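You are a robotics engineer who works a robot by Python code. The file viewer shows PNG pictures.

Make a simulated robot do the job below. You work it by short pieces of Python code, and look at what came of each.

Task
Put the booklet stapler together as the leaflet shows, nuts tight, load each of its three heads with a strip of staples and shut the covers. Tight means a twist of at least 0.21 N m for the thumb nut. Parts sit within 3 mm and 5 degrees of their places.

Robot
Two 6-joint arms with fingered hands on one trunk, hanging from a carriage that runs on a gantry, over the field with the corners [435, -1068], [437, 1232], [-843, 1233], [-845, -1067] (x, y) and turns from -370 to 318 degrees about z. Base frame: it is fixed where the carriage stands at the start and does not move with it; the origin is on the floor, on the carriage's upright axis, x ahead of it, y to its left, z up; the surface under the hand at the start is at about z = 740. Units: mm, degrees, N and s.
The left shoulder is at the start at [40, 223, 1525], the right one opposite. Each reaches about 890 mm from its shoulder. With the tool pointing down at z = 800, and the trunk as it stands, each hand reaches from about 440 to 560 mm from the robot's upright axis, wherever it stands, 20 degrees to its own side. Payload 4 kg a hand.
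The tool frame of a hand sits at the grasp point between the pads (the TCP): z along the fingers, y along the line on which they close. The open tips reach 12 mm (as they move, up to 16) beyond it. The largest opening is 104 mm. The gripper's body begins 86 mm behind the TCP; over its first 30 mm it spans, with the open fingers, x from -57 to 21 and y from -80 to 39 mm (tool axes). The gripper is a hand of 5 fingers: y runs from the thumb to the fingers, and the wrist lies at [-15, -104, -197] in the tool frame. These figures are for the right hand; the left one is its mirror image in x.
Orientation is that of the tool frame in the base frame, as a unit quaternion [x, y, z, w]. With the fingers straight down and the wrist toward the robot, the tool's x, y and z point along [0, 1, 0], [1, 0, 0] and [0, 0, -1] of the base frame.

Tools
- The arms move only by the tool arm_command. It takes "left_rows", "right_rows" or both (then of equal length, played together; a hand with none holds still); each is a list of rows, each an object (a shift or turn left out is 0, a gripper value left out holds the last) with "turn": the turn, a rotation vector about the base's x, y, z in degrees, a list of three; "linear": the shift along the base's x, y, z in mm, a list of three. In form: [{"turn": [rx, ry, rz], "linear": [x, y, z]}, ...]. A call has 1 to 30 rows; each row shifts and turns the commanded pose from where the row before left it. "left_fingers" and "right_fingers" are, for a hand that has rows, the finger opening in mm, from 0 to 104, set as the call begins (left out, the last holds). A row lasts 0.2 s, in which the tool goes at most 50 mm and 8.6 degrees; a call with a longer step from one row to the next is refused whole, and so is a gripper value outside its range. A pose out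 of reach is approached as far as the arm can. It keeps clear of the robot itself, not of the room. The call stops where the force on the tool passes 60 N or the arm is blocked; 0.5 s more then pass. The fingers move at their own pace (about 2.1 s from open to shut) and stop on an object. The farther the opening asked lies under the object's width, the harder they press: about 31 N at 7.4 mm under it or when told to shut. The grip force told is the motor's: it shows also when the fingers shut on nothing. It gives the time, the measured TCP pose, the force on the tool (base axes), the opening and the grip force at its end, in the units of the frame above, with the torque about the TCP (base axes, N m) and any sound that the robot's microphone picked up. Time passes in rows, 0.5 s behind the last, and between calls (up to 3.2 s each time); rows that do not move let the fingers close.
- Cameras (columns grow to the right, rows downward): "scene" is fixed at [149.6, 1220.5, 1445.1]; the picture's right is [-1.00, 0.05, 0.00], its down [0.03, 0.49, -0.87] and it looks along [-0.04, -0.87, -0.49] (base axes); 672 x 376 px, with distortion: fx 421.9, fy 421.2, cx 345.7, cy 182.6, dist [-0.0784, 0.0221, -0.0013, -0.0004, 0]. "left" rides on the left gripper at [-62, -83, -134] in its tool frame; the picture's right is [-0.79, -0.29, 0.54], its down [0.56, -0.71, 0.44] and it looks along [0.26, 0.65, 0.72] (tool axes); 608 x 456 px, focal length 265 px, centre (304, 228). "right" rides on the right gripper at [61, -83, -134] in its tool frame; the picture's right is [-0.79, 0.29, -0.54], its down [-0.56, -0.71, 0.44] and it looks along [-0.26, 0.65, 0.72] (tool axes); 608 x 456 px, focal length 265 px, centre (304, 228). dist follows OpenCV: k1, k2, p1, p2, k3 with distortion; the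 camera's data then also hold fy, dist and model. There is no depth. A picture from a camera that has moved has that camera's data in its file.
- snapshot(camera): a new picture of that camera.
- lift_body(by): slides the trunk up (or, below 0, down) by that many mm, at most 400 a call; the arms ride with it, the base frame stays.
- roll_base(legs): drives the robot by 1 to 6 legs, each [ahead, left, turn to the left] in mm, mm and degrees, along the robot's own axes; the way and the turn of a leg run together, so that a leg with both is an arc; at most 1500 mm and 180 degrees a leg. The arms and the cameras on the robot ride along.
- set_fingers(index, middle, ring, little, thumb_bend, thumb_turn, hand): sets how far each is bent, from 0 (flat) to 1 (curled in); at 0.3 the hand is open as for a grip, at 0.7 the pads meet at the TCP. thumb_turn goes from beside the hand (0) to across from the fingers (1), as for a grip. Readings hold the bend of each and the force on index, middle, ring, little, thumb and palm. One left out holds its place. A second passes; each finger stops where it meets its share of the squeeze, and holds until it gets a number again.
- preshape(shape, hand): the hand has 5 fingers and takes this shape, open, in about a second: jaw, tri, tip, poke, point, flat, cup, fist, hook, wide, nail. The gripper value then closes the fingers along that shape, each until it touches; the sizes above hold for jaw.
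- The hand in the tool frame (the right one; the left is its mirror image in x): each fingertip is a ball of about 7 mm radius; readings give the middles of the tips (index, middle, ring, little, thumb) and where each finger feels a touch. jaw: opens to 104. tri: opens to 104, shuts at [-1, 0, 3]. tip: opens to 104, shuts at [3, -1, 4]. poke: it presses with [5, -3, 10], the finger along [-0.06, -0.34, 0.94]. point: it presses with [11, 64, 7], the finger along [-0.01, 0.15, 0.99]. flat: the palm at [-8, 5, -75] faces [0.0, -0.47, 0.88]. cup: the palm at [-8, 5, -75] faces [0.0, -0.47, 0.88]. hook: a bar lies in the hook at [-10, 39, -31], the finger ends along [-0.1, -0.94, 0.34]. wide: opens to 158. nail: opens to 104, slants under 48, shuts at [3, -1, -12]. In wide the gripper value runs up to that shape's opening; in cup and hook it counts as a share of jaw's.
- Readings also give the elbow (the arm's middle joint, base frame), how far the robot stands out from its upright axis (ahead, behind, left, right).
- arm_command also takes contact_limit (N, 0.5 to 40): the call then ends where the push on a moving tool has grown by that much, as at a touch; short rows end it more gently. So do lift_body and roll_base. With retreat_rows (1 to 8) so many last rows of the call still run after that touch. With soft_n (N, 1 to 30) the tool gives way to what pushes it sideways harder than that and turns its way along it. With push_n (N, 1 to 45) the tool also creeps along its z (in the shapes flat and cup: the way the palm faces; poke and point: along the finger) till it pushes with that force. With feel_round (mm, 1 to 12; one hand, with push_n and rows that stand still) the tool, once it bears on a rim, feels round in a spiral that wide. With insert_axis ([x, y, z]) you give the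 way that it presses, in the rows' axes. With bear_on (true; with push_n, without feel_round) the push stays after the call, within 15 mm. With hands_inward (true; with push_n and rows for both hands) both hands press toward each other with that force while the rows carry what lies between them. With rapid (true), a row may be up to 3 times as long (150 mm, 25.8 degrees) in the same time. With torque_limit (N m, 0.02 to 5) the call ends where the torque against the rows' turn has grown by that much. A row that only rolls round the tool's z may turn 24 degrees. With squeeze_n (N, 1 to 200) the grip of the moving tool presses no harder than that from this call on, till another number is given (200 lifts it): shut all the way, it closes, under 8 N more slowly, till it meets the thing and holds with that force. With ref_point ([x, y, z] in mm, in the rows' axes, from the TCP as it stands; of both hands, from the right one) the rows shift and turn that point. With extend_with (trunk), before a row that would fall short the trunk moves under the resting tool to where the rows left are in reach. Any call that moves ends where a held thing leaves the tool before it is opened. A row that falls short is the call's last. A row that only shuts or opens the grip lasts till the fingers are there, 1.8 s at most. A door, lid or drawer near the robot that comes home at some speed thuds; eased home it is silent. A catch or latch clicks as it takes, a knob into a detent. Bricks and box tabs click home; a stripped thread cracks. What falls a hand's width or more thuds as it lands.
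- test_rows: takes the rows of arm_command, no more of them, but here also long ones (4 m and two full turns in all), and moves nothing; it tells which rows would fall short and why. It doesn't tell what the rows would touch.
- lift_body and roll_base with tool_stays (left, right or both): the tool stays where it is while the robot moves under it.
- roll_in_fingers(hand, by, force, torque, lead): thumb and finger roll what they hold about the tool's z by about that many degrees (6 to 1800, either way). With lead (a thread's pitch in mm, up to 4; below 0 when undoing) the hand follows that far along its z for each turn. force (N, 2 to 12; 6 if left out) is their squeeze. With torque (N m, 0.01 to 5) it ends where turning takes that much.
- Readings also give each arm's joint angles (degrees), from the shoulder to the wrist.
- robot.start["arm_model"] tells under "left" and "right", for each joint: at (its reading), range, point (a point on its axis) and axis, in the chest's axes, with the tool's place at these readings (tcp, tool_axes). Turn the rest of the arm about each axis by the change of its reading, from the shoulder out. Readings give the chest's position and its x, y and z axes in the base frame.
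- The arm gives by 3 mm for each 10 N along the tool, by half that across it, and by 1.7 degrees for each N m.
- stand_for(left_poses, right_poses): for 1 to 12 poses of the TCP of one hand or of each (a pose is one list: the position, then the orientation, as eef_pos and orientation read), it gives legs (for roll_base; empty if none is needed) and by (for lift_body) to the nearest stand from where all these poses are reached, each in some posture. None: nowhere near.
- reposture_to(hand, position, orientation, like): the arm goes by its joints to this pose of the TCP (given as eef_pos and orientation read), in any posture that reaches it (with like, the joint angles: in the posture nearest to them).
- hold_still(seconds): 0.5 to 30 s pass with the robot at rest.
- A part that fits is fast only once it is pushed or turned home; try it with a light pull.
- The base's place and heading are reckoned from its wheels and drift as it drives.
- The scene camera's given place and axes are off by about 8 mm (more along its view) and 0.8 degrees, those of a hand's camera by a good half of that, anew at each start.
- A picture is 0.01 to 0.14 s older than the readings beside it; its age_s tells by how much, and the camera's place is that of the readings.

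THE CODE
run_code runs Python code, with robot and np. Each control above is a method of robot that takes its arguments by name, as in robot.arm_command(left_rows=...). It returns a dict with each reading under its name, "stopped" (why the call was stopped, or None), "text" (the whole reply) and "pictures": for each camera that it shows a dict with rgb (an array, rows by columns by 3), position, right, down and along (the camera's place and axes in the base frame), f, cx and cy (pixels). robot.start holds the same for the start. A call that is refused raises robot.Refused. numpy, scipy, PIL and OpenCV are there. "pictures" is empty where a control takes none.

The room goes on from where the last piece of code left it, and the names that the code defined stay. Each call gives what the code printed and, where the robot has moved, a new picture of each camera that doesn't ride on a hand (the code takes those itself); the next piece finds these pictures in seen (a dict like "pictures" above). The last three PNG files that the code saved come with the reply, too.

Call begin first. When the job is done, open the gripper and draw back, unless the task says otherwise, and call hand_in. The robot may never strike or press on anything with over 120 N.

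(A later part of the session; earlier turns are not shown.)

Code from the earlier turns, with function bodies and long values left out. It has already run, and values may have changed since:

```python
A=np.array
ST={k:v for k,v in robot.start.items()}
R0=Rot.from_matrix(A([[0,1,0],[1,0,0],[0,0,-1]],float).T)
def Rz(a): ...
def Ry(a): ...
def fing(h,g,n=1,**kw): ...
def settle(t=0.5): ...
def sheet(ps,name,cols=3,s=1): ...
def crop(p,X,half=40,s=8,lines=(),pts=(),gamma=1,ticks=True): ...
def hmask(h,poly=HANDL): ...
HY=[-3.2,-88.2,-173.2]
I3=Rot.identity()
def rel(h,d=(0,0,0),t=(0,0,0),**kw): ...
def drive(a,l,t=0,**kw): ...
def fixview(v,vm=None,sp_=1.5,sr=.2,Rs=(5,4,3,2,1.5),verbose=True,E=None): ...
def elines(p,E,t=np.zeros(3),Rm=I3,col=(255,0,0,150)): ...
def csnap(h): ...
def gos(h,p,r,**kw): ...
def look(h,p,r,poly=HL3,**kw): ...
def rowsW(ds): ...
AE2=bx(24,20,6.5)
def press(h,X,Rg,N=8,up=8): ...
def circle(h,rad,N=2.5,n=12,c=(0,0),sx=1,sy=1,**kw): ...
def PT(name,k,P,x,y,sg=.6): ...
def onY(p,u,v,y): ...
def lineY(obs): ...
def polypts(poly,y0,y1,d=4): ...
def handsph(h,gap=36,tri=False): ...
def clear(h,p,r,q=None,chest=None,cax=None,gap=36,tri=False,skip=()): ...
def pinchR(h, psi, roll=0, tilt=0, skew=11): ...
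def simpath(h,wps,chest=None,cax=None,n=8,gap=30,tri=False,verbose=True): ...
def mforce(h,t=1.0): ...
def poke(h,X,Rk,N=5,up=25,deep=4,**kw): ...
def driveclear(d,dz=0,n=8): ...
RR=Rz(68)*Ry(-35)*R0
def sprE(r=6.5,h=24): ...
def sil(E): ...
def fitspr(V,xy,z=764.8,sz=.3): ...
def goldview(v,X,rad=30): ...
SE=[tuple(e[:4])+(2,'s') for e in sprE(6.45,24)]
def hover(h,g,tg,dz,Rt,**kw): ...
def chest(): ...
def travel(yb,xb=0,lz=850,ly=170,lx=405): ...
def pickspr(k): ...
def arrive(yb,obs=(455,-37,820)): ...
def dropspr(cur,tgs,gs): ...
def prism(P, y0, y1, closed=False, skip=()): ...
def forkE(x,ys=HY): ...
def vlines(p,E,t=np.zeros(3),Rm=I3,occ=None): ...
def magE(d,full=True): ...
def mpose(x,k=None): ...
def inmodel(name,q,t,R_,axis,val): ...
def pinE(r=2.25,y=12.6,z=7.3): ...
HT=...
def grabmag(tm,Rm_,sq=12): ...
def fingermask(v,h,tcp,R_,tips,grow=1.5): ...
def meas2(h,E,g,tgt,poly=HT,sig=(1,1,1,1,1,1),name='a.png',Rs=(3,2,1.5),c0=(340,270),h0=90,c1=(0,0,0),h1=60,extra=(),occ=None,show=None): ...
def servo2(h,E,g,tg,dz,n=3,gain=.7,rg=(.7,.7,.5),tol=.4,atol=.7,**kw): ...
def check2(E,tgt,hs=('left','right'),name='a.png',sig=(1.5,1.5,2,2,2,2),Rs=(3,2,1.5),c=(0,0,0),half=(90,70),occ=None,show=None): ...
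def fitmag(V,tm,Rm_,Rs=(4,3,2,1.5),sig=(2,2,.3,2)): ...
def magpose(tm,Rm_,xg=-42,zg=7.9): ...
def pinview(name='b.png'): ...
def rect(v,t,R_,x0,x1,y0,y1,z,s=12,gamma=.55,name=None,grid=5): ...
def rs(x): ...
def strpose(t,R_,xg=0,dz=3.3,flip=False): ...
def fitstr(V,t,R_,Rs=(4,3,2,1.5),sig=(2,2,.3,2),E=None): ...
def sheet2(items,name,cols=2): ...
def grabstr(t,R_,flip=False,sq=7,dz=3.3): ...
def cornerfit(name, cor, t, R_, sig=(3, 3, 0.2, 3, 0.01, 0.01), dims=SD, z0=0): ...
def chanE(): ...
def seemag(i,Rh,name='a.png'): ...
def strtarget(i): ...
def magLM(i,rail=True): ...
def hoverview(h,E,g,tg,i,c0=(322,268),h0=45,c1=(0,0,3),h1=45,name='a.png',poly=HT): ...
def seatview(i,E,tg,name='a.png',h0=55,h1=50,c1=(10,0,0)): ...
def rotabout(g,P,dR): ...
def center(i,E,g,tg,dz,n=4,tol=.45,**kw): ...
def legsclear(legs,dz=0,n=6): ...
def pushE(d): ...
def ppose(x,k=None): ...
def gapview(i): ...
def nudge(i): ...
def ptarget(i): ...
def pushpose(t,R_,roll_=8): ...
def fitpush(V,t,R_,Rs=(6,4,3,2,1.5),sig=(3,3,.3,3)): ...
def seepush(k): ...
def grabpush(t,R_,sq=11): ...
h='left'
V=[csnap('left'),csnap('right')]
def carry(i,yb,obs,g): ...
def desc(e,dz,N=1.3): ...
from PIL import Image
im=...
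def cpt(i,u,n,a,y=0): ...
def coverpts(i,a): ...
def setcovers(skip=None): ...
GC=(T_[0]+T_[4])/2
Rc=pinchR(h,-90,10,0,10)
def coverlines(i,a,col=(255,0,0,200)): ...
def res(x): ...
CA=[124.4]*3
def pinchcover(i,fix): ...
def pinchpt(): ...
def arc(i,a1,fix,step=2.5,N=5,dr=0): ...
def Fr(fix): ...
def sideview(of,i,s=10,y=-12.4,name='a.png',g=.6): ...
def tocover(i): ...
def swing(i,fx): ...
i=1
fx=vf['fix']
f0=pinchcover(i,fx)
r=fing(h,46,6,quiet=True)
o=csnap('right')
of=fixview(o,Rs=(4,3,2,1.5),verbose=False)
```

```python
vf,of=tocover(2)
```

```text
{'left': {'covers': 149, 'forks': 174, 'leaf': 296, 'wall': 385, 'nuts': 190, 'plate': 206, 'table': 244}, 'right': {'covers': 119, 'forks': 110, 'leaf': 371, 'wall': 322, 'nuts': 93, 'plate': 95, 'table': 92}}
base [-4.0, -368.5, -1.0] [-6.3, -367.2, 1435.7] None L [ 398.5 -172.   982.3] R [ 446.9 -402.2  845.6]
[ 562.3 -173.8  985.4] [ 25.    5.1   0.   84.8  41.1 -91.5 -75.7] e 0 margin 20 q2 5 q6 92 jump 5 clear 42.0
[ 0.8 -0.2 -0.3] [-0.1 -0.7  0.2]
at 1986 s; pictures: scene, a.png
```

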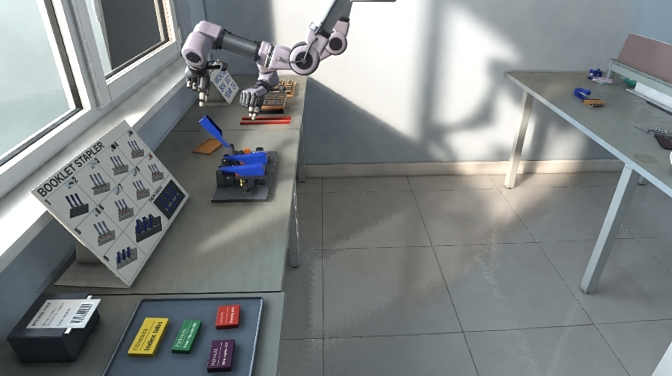

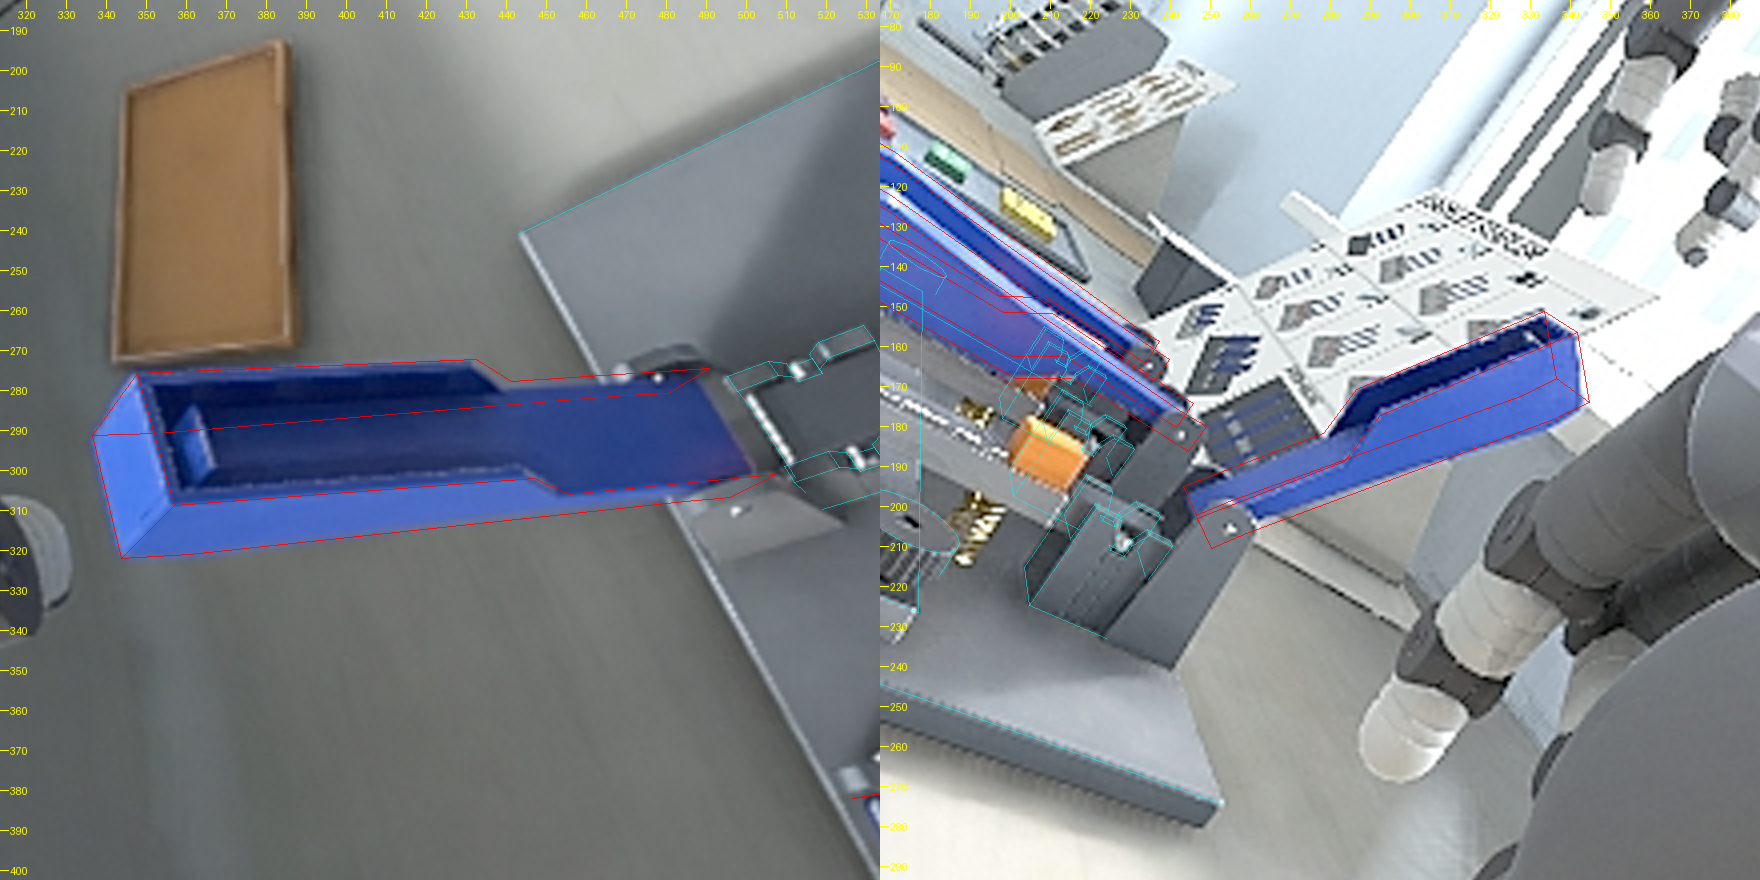

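```python
i=2;setcovers(i)
w=simpath(h,[(cpt(i,120,-1,a)-Rc.apply(GC),Rc) for a in (124.4,110,90,70,45,20,-4)],gap=46,verbose=False);print(w[:,0].max(),w[:,1].min(),w[:,2].min(),w[:,5].min());assert w[:,5].min()>10
fx=vf['fix']+[0,.7,0];f0=pinchcover(i,fx)
assert ST['left_finger forces'][0]>3 and ST['left_finger forces'][4]>3
fy=(mforce(h,.5)-f0)[1]
if abs(fy)>.8: rel(h,(0,.7*fy,0),quiet=True)
r=swing(i,fx)
settle();o=csnap('right');o['mask']=hmask('right',HT);of=fixview(o,Rs=(4,3,2,1.5),verbose=False);sideview(of,i,name='b.png')
```

```text
1.580716776445368e-12 24.691030332099402 4.436359483711811 17.0
l p=[ 562.3 -173.4  916.7] ZYX=[-80.4  -1.7  10. ] F=[ 0.1  0.7 -0.4] T=[-0.02, 0.0, -0.01] gap=23.3 gf=4.7 ff=[4.1, 0.1, 0.0, 0.0, 4.5, 0.1]
[-0.5  0.7  0.4] [[-5.8, 11.3, 4.4], None, None, None, [-1.1, -13.9, 2.9]]
r 120.1 -> 120.2 a 123.9 -> 109.4 stop False Fr,Ft(open+),Fy -0.7 0.3 0.0 23.3 [4.3, 0.0, 0.0, 0.1, 3.9, 0.0] []
r 120.2 -> 122.0 a 109.9 -> 94.8 stop False Fr,Ft(open+),Fy -1.4 -0.0 -0.2 23.7 [4.4, 0.0, 0.1, 0.0, 3.7, 0.1] []
r 120.0 -> 121.1 a 95.0 -> 79.3 stop False Fr,Ft(open+),Fy 0.4 -0.1 2.0 23.9 [3.3, 0.1, 0.0, 0.1, 5.1, 0.0] []
r 119.7 -> 120.1 a 78.4 -> 60.1 stop False Fr,Ft(open+),Fy 1.2 -0.2 0.4 22.5 [4.6, 0.0, 0.1, 0.0, 4.7, 0.0] []
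r 120.1 -> 120.9 a 59.7 -> 39.8 stop False Fr,Ft(open+),Fy 0.8 -0.0 -0.3 21.3 [4.9, 0.0, 0.0, 0.0, 4.4, 0.0] []
r 120.6 -> 120.5 a 39.9 -> 20.8 stop False Fr,Ft(open+),Fy -0.1 -0.2 -0.2 21.7 [4.7, 0.0, 0.0, 0.1, 4.3, 0.0] []
r 120.4 -> 120.5 a 20.5 -> 8.0 stop False Fr,Ft(open+),Fy 0.3 0.2 0.2 22.7 [4.6, 0.0, 0.1, 0.0, 4.5, 0.0] []
at 2018 s; pictures: scene, b.png
```

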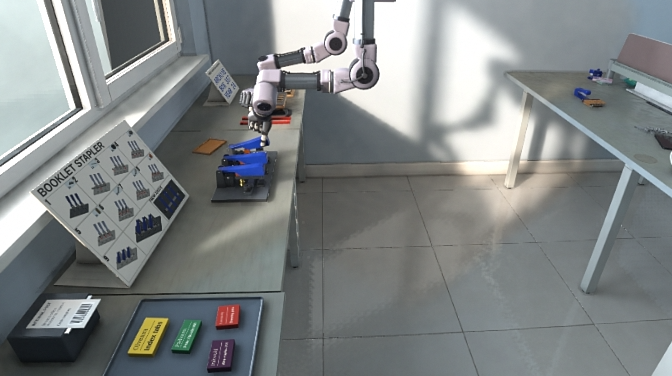

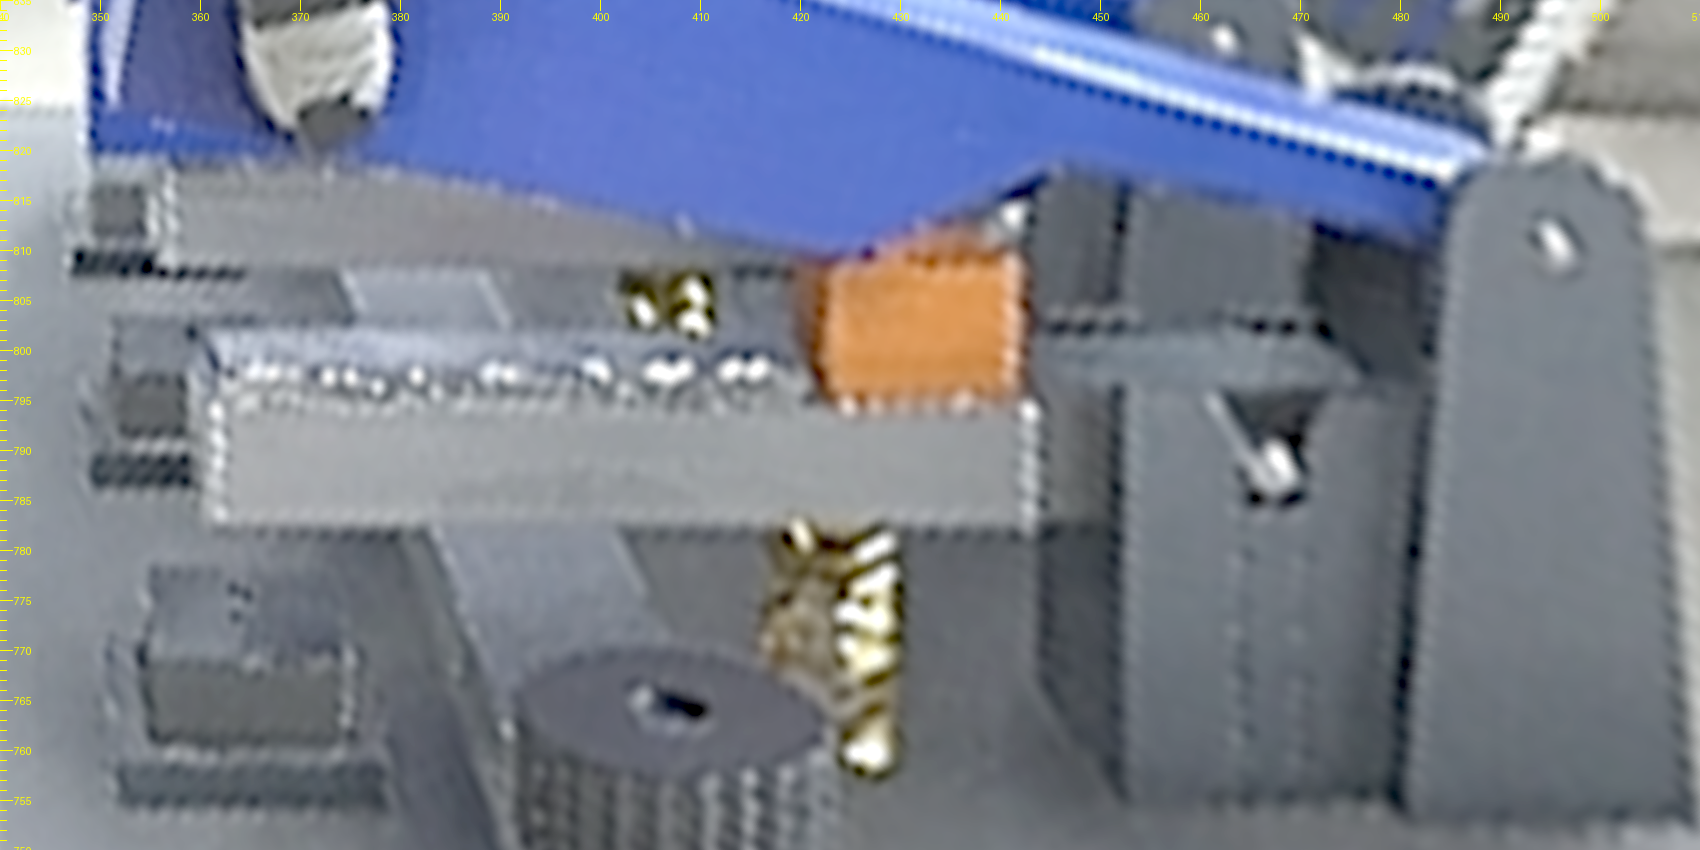

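```python
r=arc(i,-6,fx,step=.5,N=2.6,dr=float(np.clip(.4*Fr(fx),-1.2,1.2)));print(r['stopped'],r.get('heard'))
settle();o=csnap('right');o['mask']=hmask('right',HT);of=fixview(o,Rs=(4,3,2,1.5),verbose=False);sideview(of,i,name='b.png')
```

```text
r 120.7 -> 120.3 a 7.9 -> -3.1 stop True Fr,Ft(open+),Fy 1.0 0.8 -0.3 25.1 [4.6, 0.1, 0.0, 0.0, 4.4, 0.1] []
stopped in row 27 (left hand): the force on the tool changed by as much as was asked; the commanded pose now lies on the row's line, as far along as the tool got click
at 2025 s; pictures: scene, b.png
```

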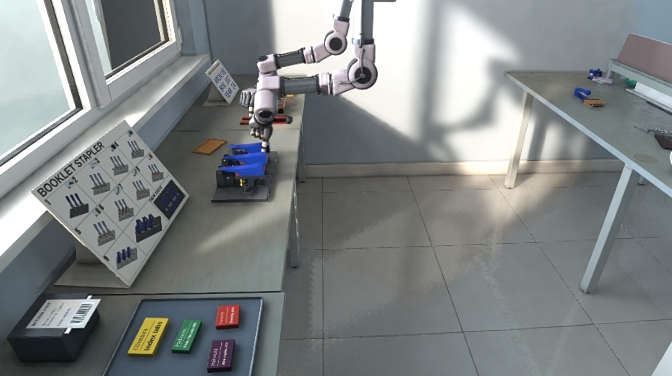

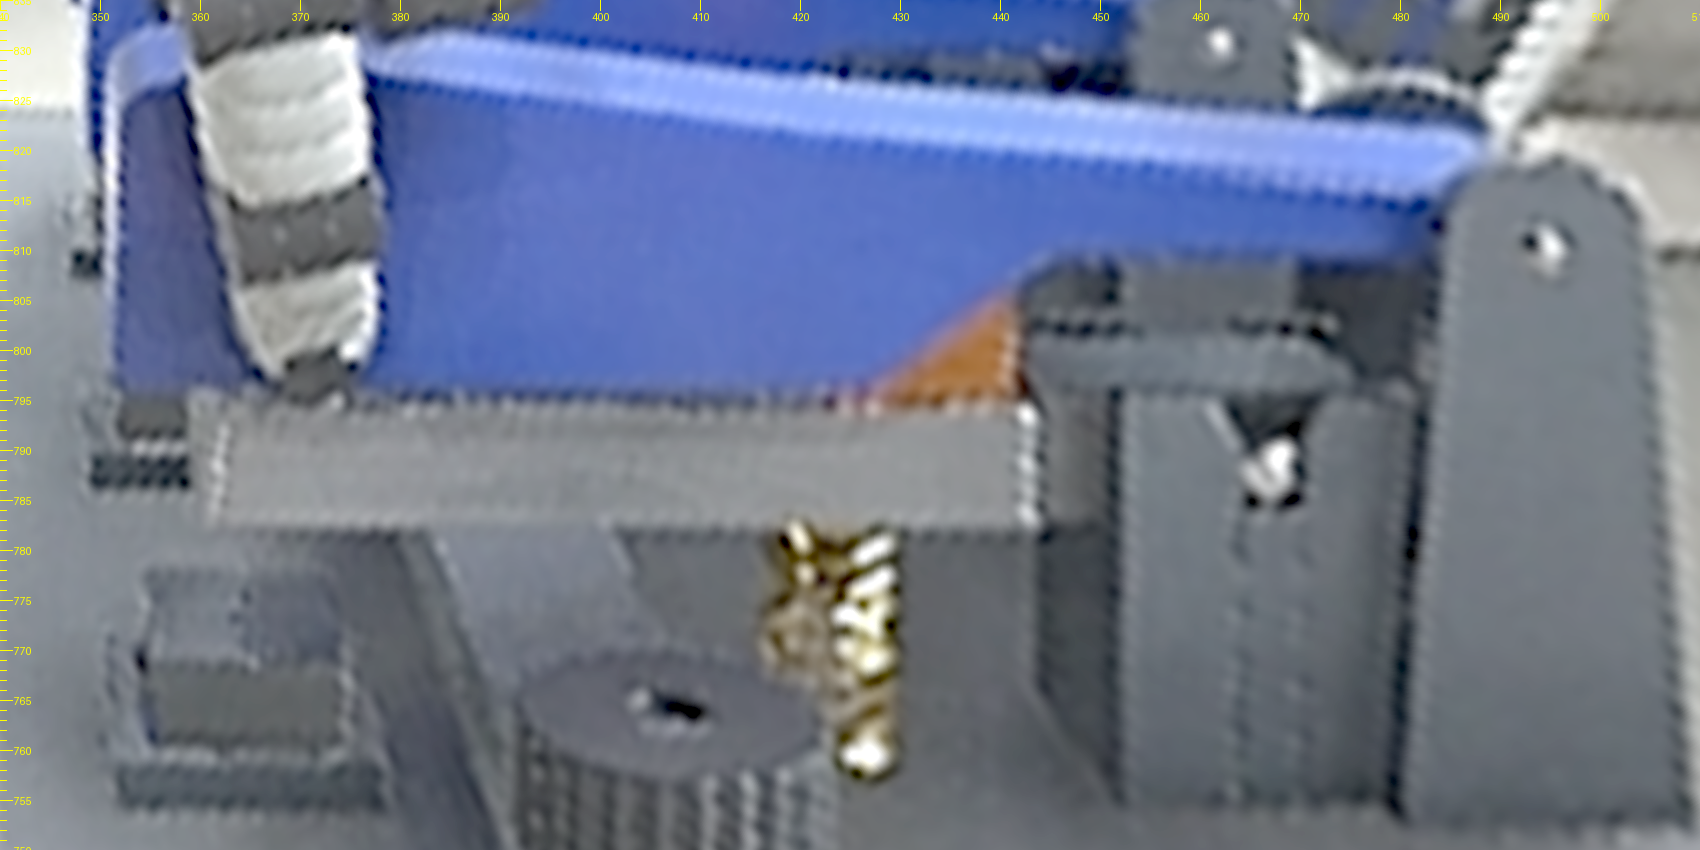

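```python
r=fing(h,46,6,quiet=True);print(r.get('heard'))
rel(h,(0,0,50),step=6,quiet=True)
CA[2]=0;setcovers()
gos(h,(385,-150,885),Rc,quiet=True)
settle();v=csnap(h);v['mask']=hmask(h,HT);vf=fixview(v,Rs=(4,3,2,1.5),verbose=False)
print(len(SE),SE[0],A([e[0] for e in SE]).min(0),A([e[0] for e in SE]).max(0))
print(len(AE2),A([e[0] for e in AE2]).min(0),A([e[0] for e in AE2]).max(0))
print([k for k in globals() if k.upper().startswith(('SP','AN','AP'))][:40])
print(RR.as_quat(),(RR*R0.inv()).as_euler('ZYX',degrees=True))
a=(255*(v['rgb']/255.)**.7).astype(np.uint8);Image.fromarray(a).resize((1216,912),Image.LANCZOS).save('a.png')
```

```text
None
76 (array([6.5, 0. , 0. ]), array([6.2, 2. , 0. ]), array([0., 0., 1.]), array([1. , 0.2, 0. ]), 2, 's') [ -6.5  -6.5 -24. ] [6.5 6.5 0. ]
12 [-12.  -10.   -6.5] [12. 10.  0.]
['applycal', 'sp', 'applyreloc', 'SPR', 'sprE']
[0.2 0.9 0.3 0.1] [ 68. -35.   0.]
at 2031 s; pictures: scene, a.png
```

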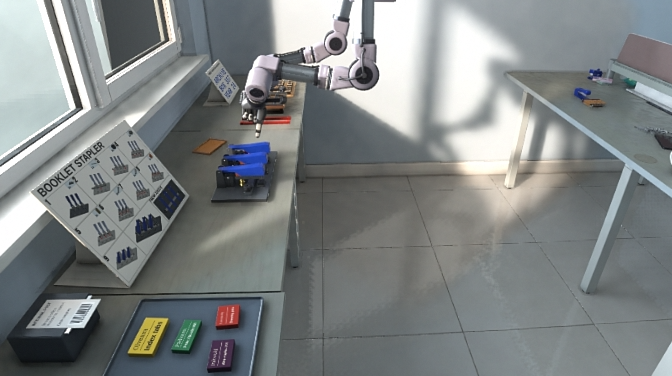

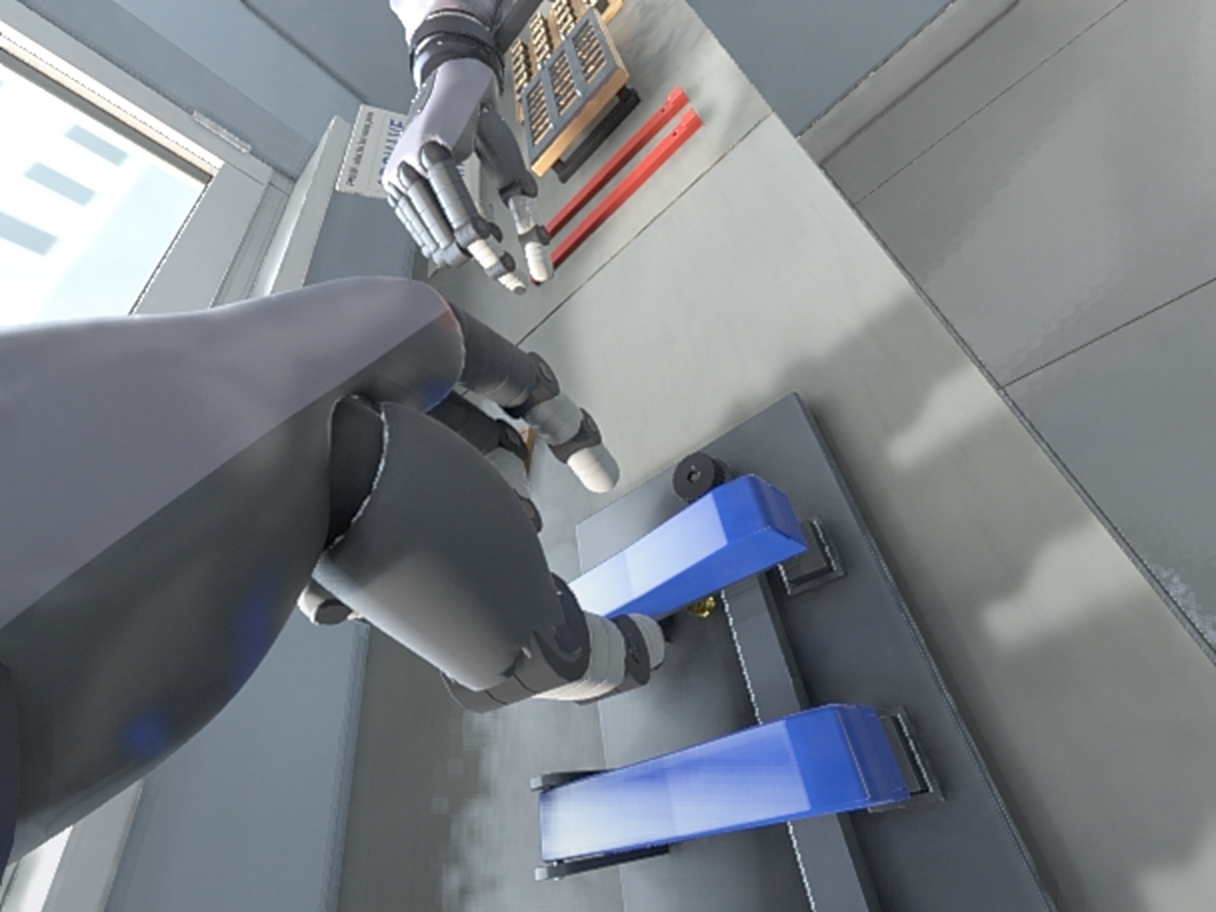

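```python
CAMT={'right':A([61,-83,-134.]),'left':A([-62,-83,-134.])};ALT={'right':A([-.26,.65,.72]),'left':A([.26,.65,.72])}
print(RR.apply(CAMT['right']),RR.apply(ALT['right']))
RLL=Rz(-68)*Ry(-35)*R0;print(RLL.apply(CAMT['left']),RLL.apply(ALT['left']))
for k,Rk_,cams in (('right',RR,[(426,-300,975),(340,-280,960),(426,-250,930)]),('left',RLL,[(426,120,975),(340,100,960),(426,75,930)])):
    for c in cams:
        p=A(c)-Rk_.apply(CAMT[k]);print(k,c,p,clear(k,p,Rk_,gap=46 if k=='left' else 20))
print(chest())
```

```text
[-110.8 -111.5   62.2] [ 0.6  0.8 -0.2]
[-111.7  111.1   62.2] [ 0.6 -0.8 -0.2]
right (426, -300, 975) [ 536.8 -188.5  912.8] {'covers': (83, 15), 'forks': (79, 15), 'leaf': (243, 0), 'wall': (237, 52), 'nuts': (160, 21), 'plate': (140, 15), 'table': (160, 0)}
right (340, -280, 960) [ 450.8 -168.5  897.8] {'covers': (58, 15), 'forks': (67, 15), 'leaf': (270, 0), 'wall': (321, 53), 'nuts': (108, 17), 'plate': (117, 15), 'table': (145, 0)}
right (426, -250, 930) [ 536.8 -138.5  867.8] {'covers': (43, 16), 'forks': (39, 16), 'leaf': (189, 0), 'wall': (233, 53), 'nuts': (127, 79), 'plate': (96, 15), 'table': (115, 0)}
left (426, 120, 975) [537.7   8.9 912.8] {'covers': (76, 15), 'forks': (72, 15), 'leaf': (117, 50), 'wall': (236, 52), 'nuts': (152, 19), 'plate': (132, 15), 'table': (153, 0)}
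left (340, 100, 960) [451.7 -11.1 897.8] {'covers': (51, 15), 'forks': (62, 15), 'leaf': (183, 50), 'wall': (320, 53), 'nuts': (98, 17), 'plate': (109, 15), 'table': (138, 0)}
left (426, 75, 930) [537.7 -36.1 867.8] {'covers': (35, 16), 'forks': (31, 16), 'leaf': (101, 48), 'wall': (232, 53), 'nuts': (125, 24), 'plate': (88, 15), 'table': (108, 0)}
[  -4.5 -368.4 1435.1]
at 2031 s; pictures: none, as the robot has not moved
```

```python
b=chest()
gos('left',(b[0]+400,b[1]+240,930),Rc,quiet=True)
gos('right',(b[0]+430,b[1]-45,915),RR,quiet=True)
assert driveclear((0,260))>20
drive(0,260)
b=chest();VS=[]
for c in [(426,-255,935),(345,-225,925)]:
    p=A(c)-RR.apply(CAMT['right']);w=simpath('right',[(p+[0,0,25],RR),(p,RR)],gap=20)
    assert w[:,0].max()<1 and w[:,2].min()>-10.5 and w[:,5].min()>20
    gos('right',p+[0,0,25],RR,quiet=True,step=20);o=look('right',p,RR,poly=HT,step=10)
    VS.append(fixview(o,Rs=(5,4,3,2,1.5),verbose=False));print(VS[-1]['fix'])
X=A([426.15,HY[1],767])
sheet([crop(o,X,30,14,elines(o,SE,A([426.15,HY[1],778.5]),I3,col=(255,0,0,200)),gamma=.6) for o in VS],'a.png',2)
sheet([crop(o,(304,228),228,2,gamma=.7) for o in VS],'b.png',2)
```

```text
{'left': {'covers': 94, 'forks': 130, 'leaf': 250, 'wall': 379, 'nuts': 135, 'plate': 151, 'table': 190}, 'right': {'covers': 73, 'forks': 96, 'leaf': 283, 'wall': 347, 'nuts': 113, 'plate': 129, 'table': 163}}
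base [-2.8, -107.1, -0.9] [-0.6, -104.0, 1435.7] None L [399.7 132.6 929.7] R [ 429.4 -150.8  915.9]
[ 536.8 -143.5  897.8] [ 19.4  -2.3   0.   64.5  70.8 -67.3 -89. ] e 0 margin 21 q2 -2 q6 67 jump 5 clear 60.0
[ 536.8 -143.5  872.8] [ 22.2  -1.9   0.   55.6  73.8 -65.5 -95.5] e 0 margin 21 q2 -2 q6 66 jump 1 clear 43.0
[0.3 0.  0.6]
[ 455.8 -113.5  887.8] [  4.4  -6.8   0.   82.2  65.1 -68.1 -86.4] e 0 margin 16 q2 -7 q6 66 jump 4 clear 37.0
[ 455.8 -113.5  862.8] [  6.1  -6.1   0.   75.4  67.8 -66.1 -91.3] e 0 margin 16 q2 -7 q6 66 jump 1 clear 31.0
[-0.8 -0.2  0.6]
at 2041 s; pictures: scene, a.png, b.png
```

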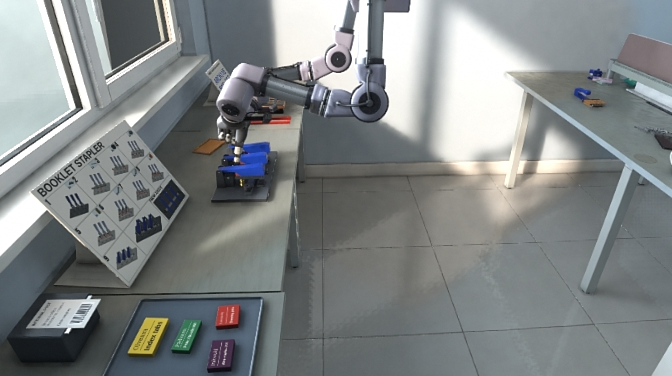

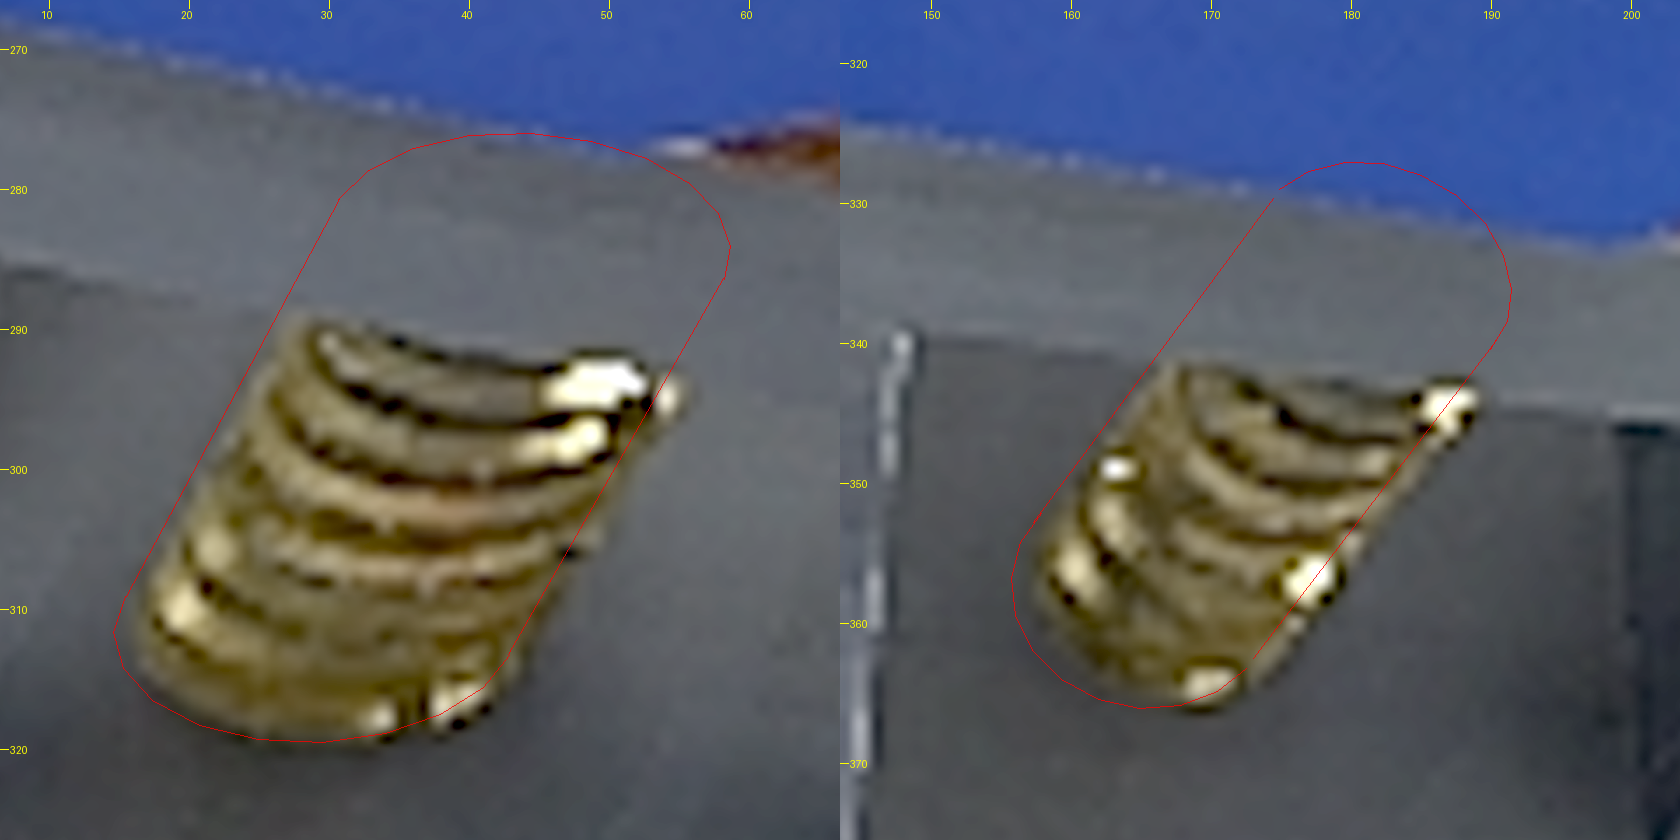

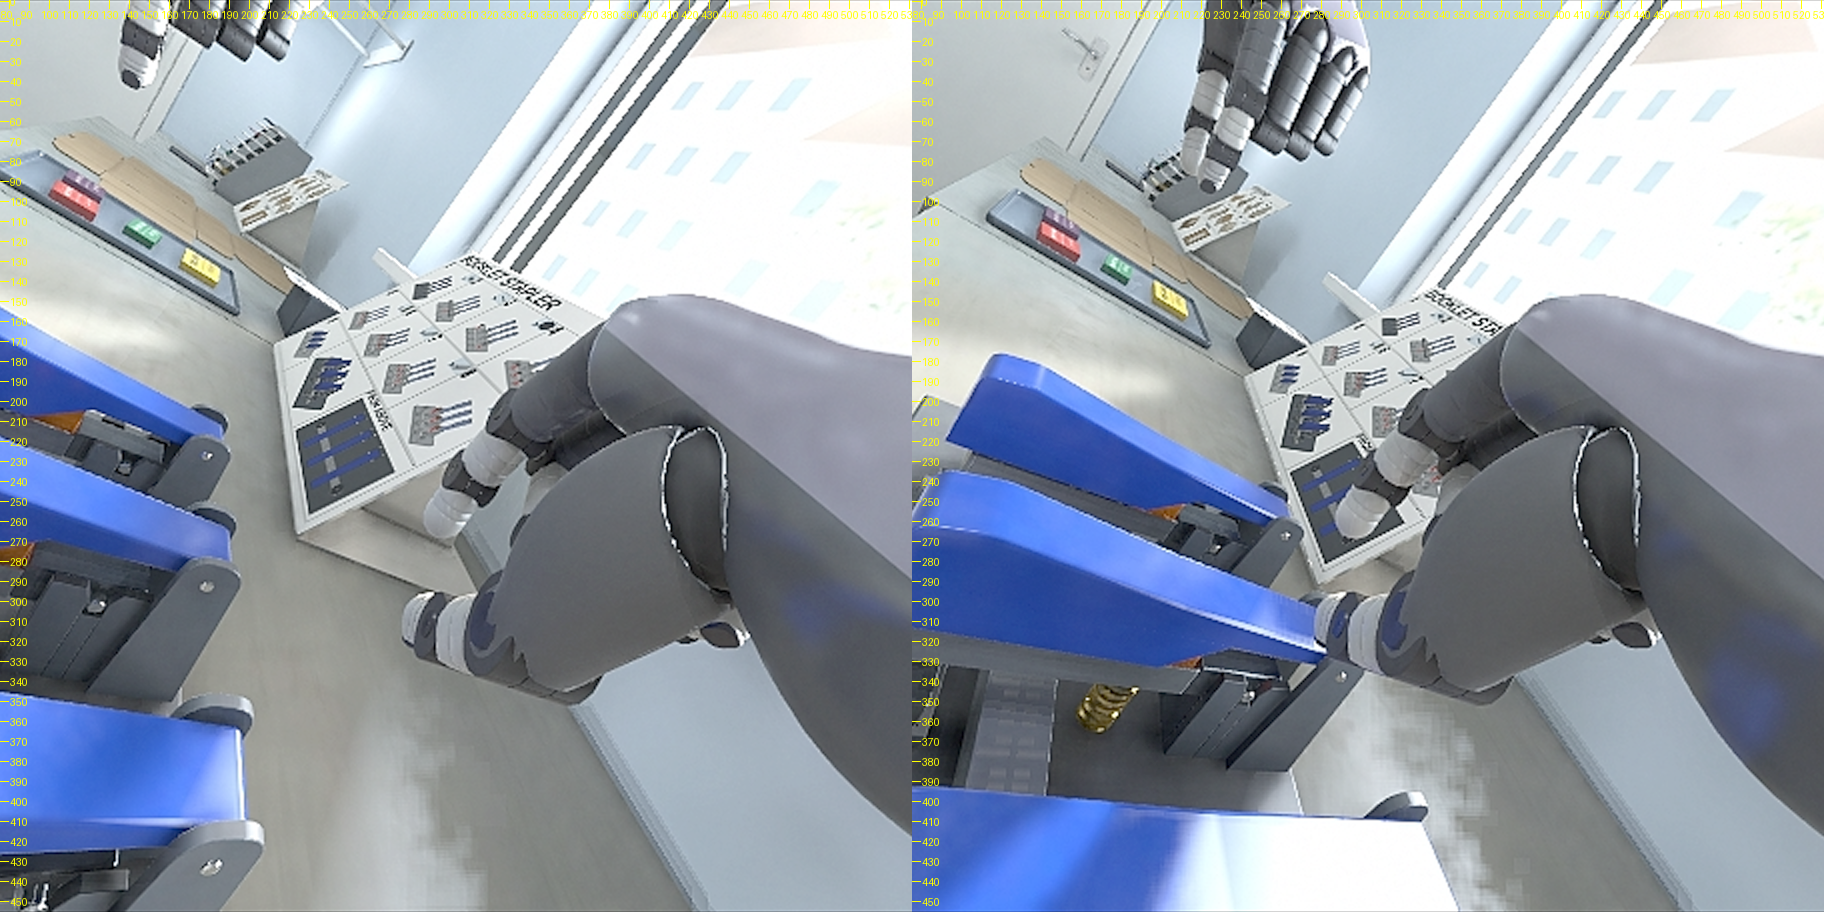

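```python
b=chest()
gos('right',(b[0]+430,b[1]-50,915),RR,quiet=True)
assert driveclear((-150,0))>20
drive(-150,-30)
b=chest()
Rr_=Rz(25)*Ry(-10)*R0;Rl_=Rz(-25)*Ry(-10)*R0
for k,p,R_ in (('right',A([b[0]+455,-245,850]),Rr_),('left',A([b[0]+455,70,850]),Rl_)):
    w=simpath(k,[(p+[0,0,60],R_),(p,R_)],gap=46);assert w[:,0].max()<1 and w[:,2].min()>-10.5 and w[:,5].min()>25
    gos(k,p+[0,0,60],R_,quiet=True);gos(k,p,R_,quiet=True,step=20)
settle();V=[csnap('left'),csnap('right')]
im=Image.new('RGB',(1824,684))
for k,w_ in enumerate(V):
    a=(255*(w_['rgb']/255.)**.7).astype(np.uint8);im.paste(Image.fromarray(a).resize((912,684),Image.LANCZOS),(912*k,0))
im.save('a.png')
sheet([crop(w_,A([400,-88,785]),110,4,gamma=.6) for w_ in V],'b.png',2)
```

```text
{'left': {'covers': 128, 'forks': 152, 'leaf': 250, 'wall': 374, 'nuts': 139, 'plate': 155, 'table': 189}, 'right': {'covers': 71, 'forks': 93, 'leaf': 281, 'wall': 343, 'nuts': 122, 'plate': 129, 'table': 163}}
base [-148.4, -134.3, -1.4] [-148.5, -132.0, 1435.0] None L [252.1 105.2 929.7] R [ 283.8 -182.3  915.1]
[ 307.4 -245.   910. ] [ -6.6 -19.5   0.  103.5   7.  -56.4 -37.3] e 0 margin 4 q2 -19 q6 56 jump 9 clear 90.0
[ 307.4 -245.   850. ] [ -5.7 -16.    0.   92.2  11.1 -46.  -38.5] e 0 margin 4 q2 -19 q6 46 jump 2 clear 44.0
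Traceback (most recent call last):
  File "code265", line 8, in <module>
    w=simpath(k,[(p+[0,0,60],R_),(p,R_)],gap=46);assert w[:,0].max()<1 and w[:,2].min()>-10.5 and w[:,5].min()>25
                                                        ^^^^^^^^^^^^^^^^^^^^^^^^^^^^^^^^^^^^^^^^^^^^^^^^^^^^^^^^^
AssertionError
at 2044 s; pictures: scene
```

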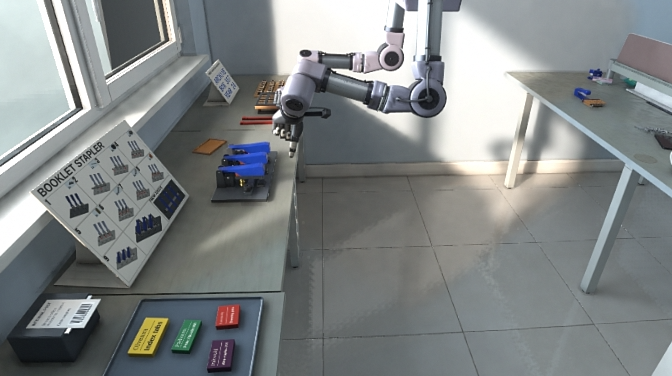

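```python
for k,p,R_ in (('right',A([305,-200,850]),RR),('left',A([305,105,870]),Rz(-55)*Ry(-15)*R0)):
    w=simpath(k,[(p+[0,0,50],R_),(p,R_)],gap=46)
    if w[:,0].max()<1 and w[:,2].min()>-10.5 and w[:,5].min()>25:
        gos(k,p+[0,0,50],R_,quiet=True);gos(k,p,R_,quiet=True,step=20)
settle();V=[csnap('left'),csnap('right')]
im=Image.new('RGB',(1824,684))
for k,w_ in enumerate(V):
    a=(255*(w_['rgb']/255.)**.7).astype(np.uint8);im.paste(Image.fromarray(a).resize((912,684),Image.LANCZOS),(912*k,0))
im.save('a.png')
sheet([crop(w_,A([400,-88,785]),110,4,gamma=.6) for w_ in V],'b.png',2)
```

```text
[ 305. -200.  900.] [  3.2   1.1   0.   86.4  72.  -70.  -83.6] e 0 margin 22 q2 -1 q6 70 jump 2 clear 79.0
[ 305. -200.  850.] [  6.7   1.4   0.   72.8  76.1 -67.4 -94.1] e 0 margin 24 q2 1 q6 67 jump 2 clear 52.0
[305. 105. 920.] [ -3.   20.2   0.  101.5  62.1 -65.3 -56.7] e 0 margin 33 q2 18 q6 65 jump 3 clear 117.0
[305. 105. 870.] [ -1.4  17.6   0.   91.6  63.4 -62.2 -65.4] e 0 margin 41 q2 18 q6 62 jump 1 clear 83.0
at 2050 s; pictures: scene, a.png, b.png
```

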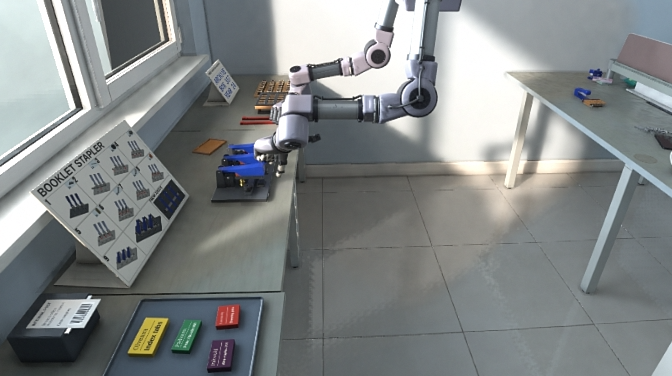

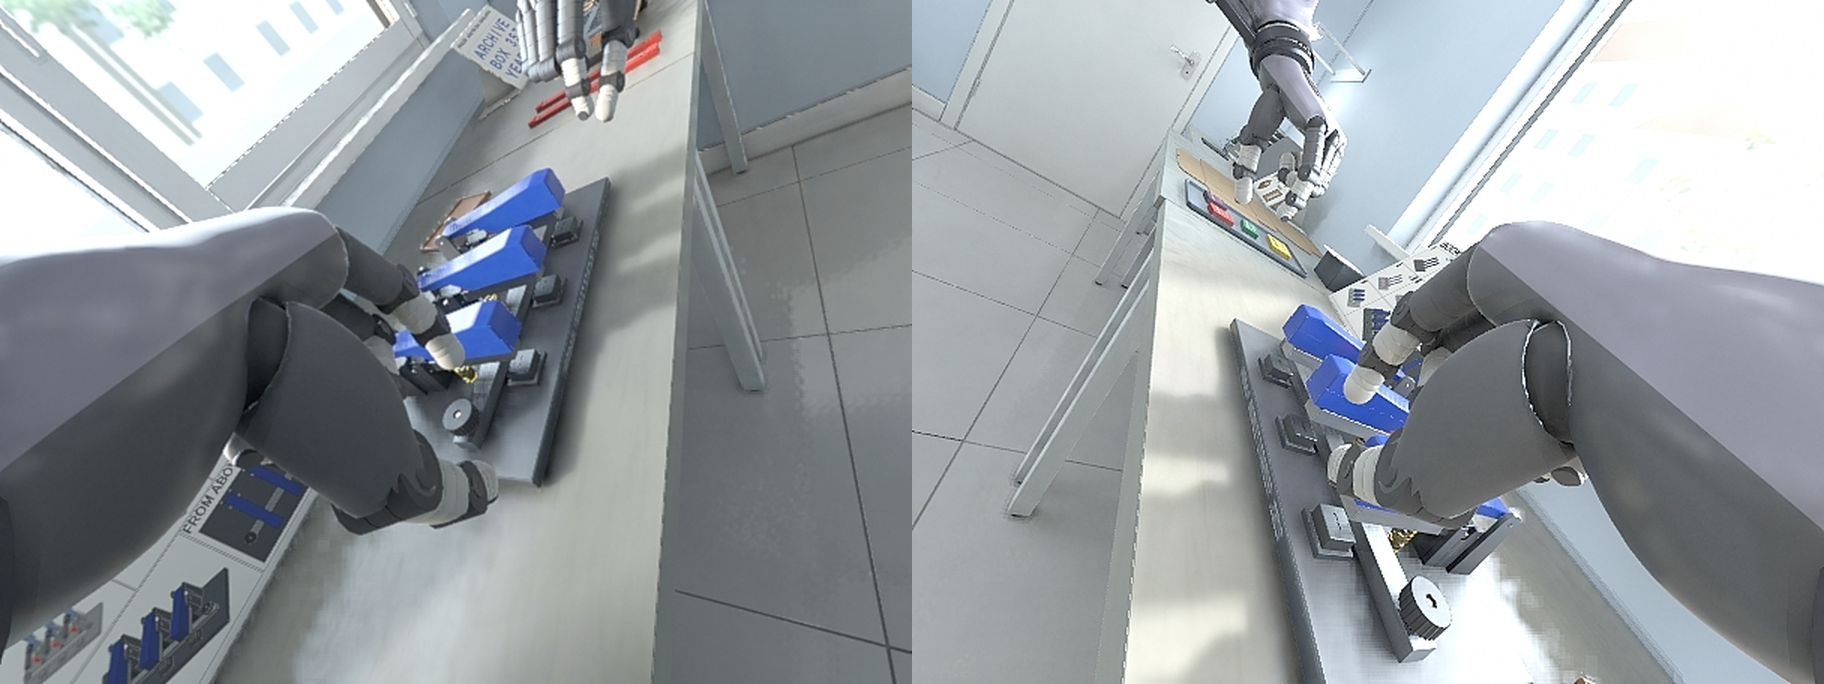

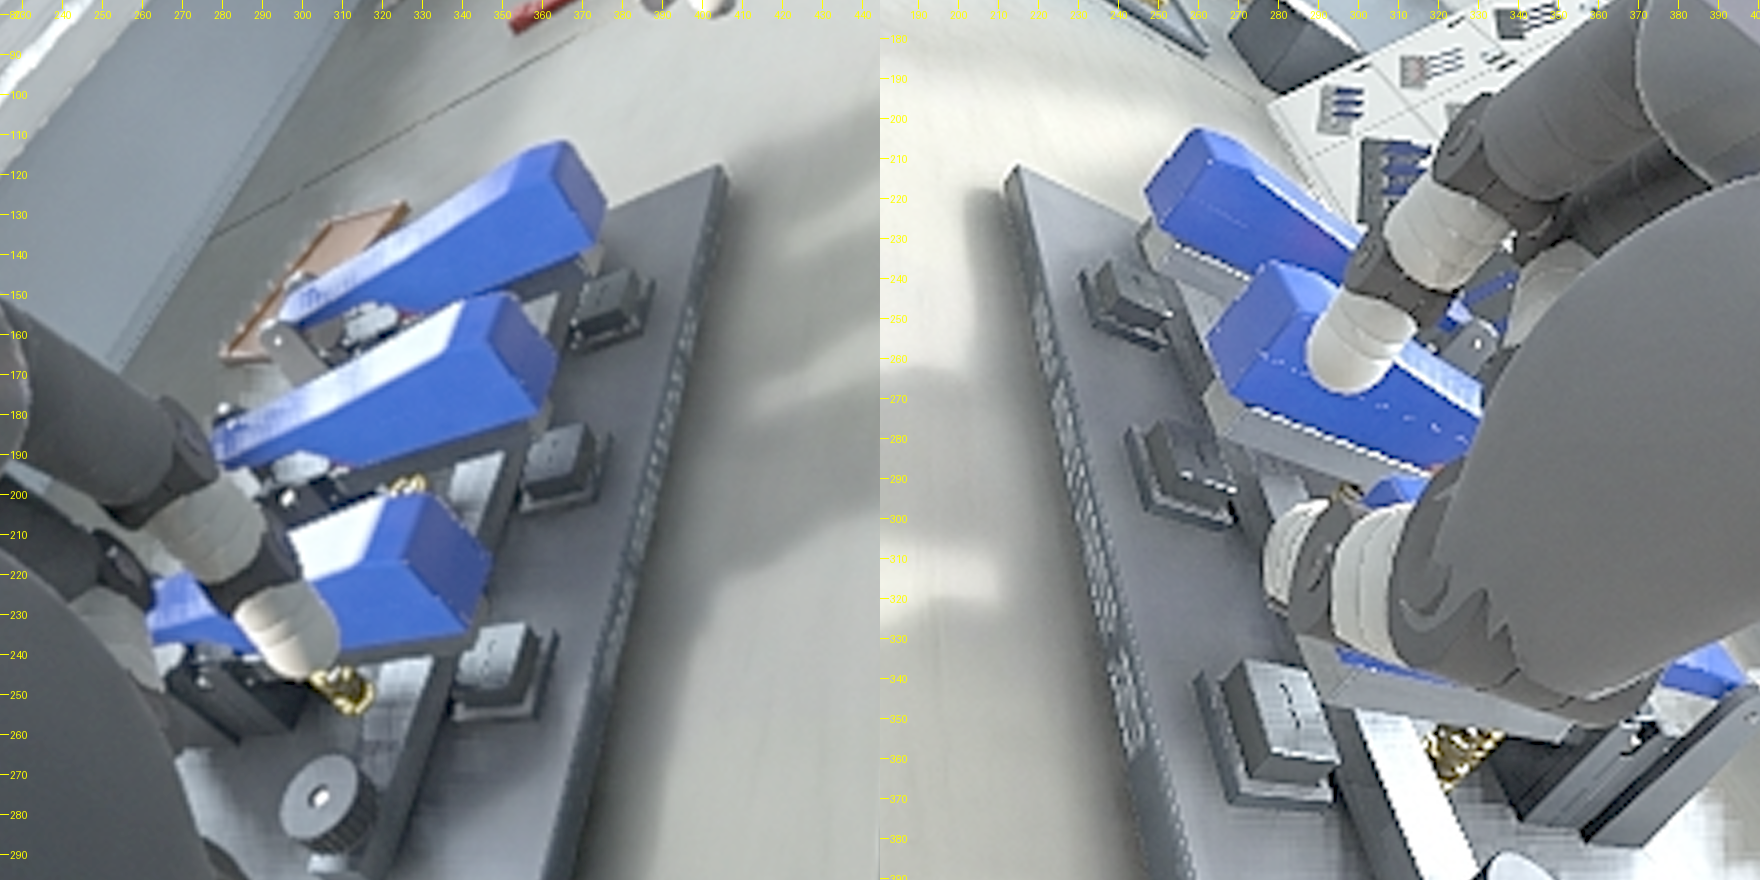

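```python
for k in ('left','right'): rel(k,(-10,0,90),step=25,quiet=True)
drive(-150,0)
for k in ('left','right'): fing(k,90,8,squeeze_n=200,quiet=True)
r=robot.hold_still(seconds=2);print(r['left_eef_pos'],r['right_eef_pos'],r['left_finger_gap'],r['right_finger_gap'],r.get('heard'))
S=robot.snapshot(camera='scene')['pictures']['scene']
im=Image.new('RGB',(1344,1504))
im.paste(Image.fromarray(robot.start['pictures']['scene']['rgb']).resize((1344,752),Image.LANCZOS),(0,0));im.paste(Image.fromarray(S['rgb']).resize((1344,752),Image.LANCZOS),(0,752));im.save('a.png')
```

```text
base [-302.7, -126.0, -1.5] [-302.0, -129.6, 1435.6] None L [142.9 105.5 959.8] R [ 141.1 -199.8  941.4]
[142.5, 105.9, 960.5] [139.6, -199.3, 942.0] 86.3 89.6 None
at 2062 s; pictures: scene, a.png
```

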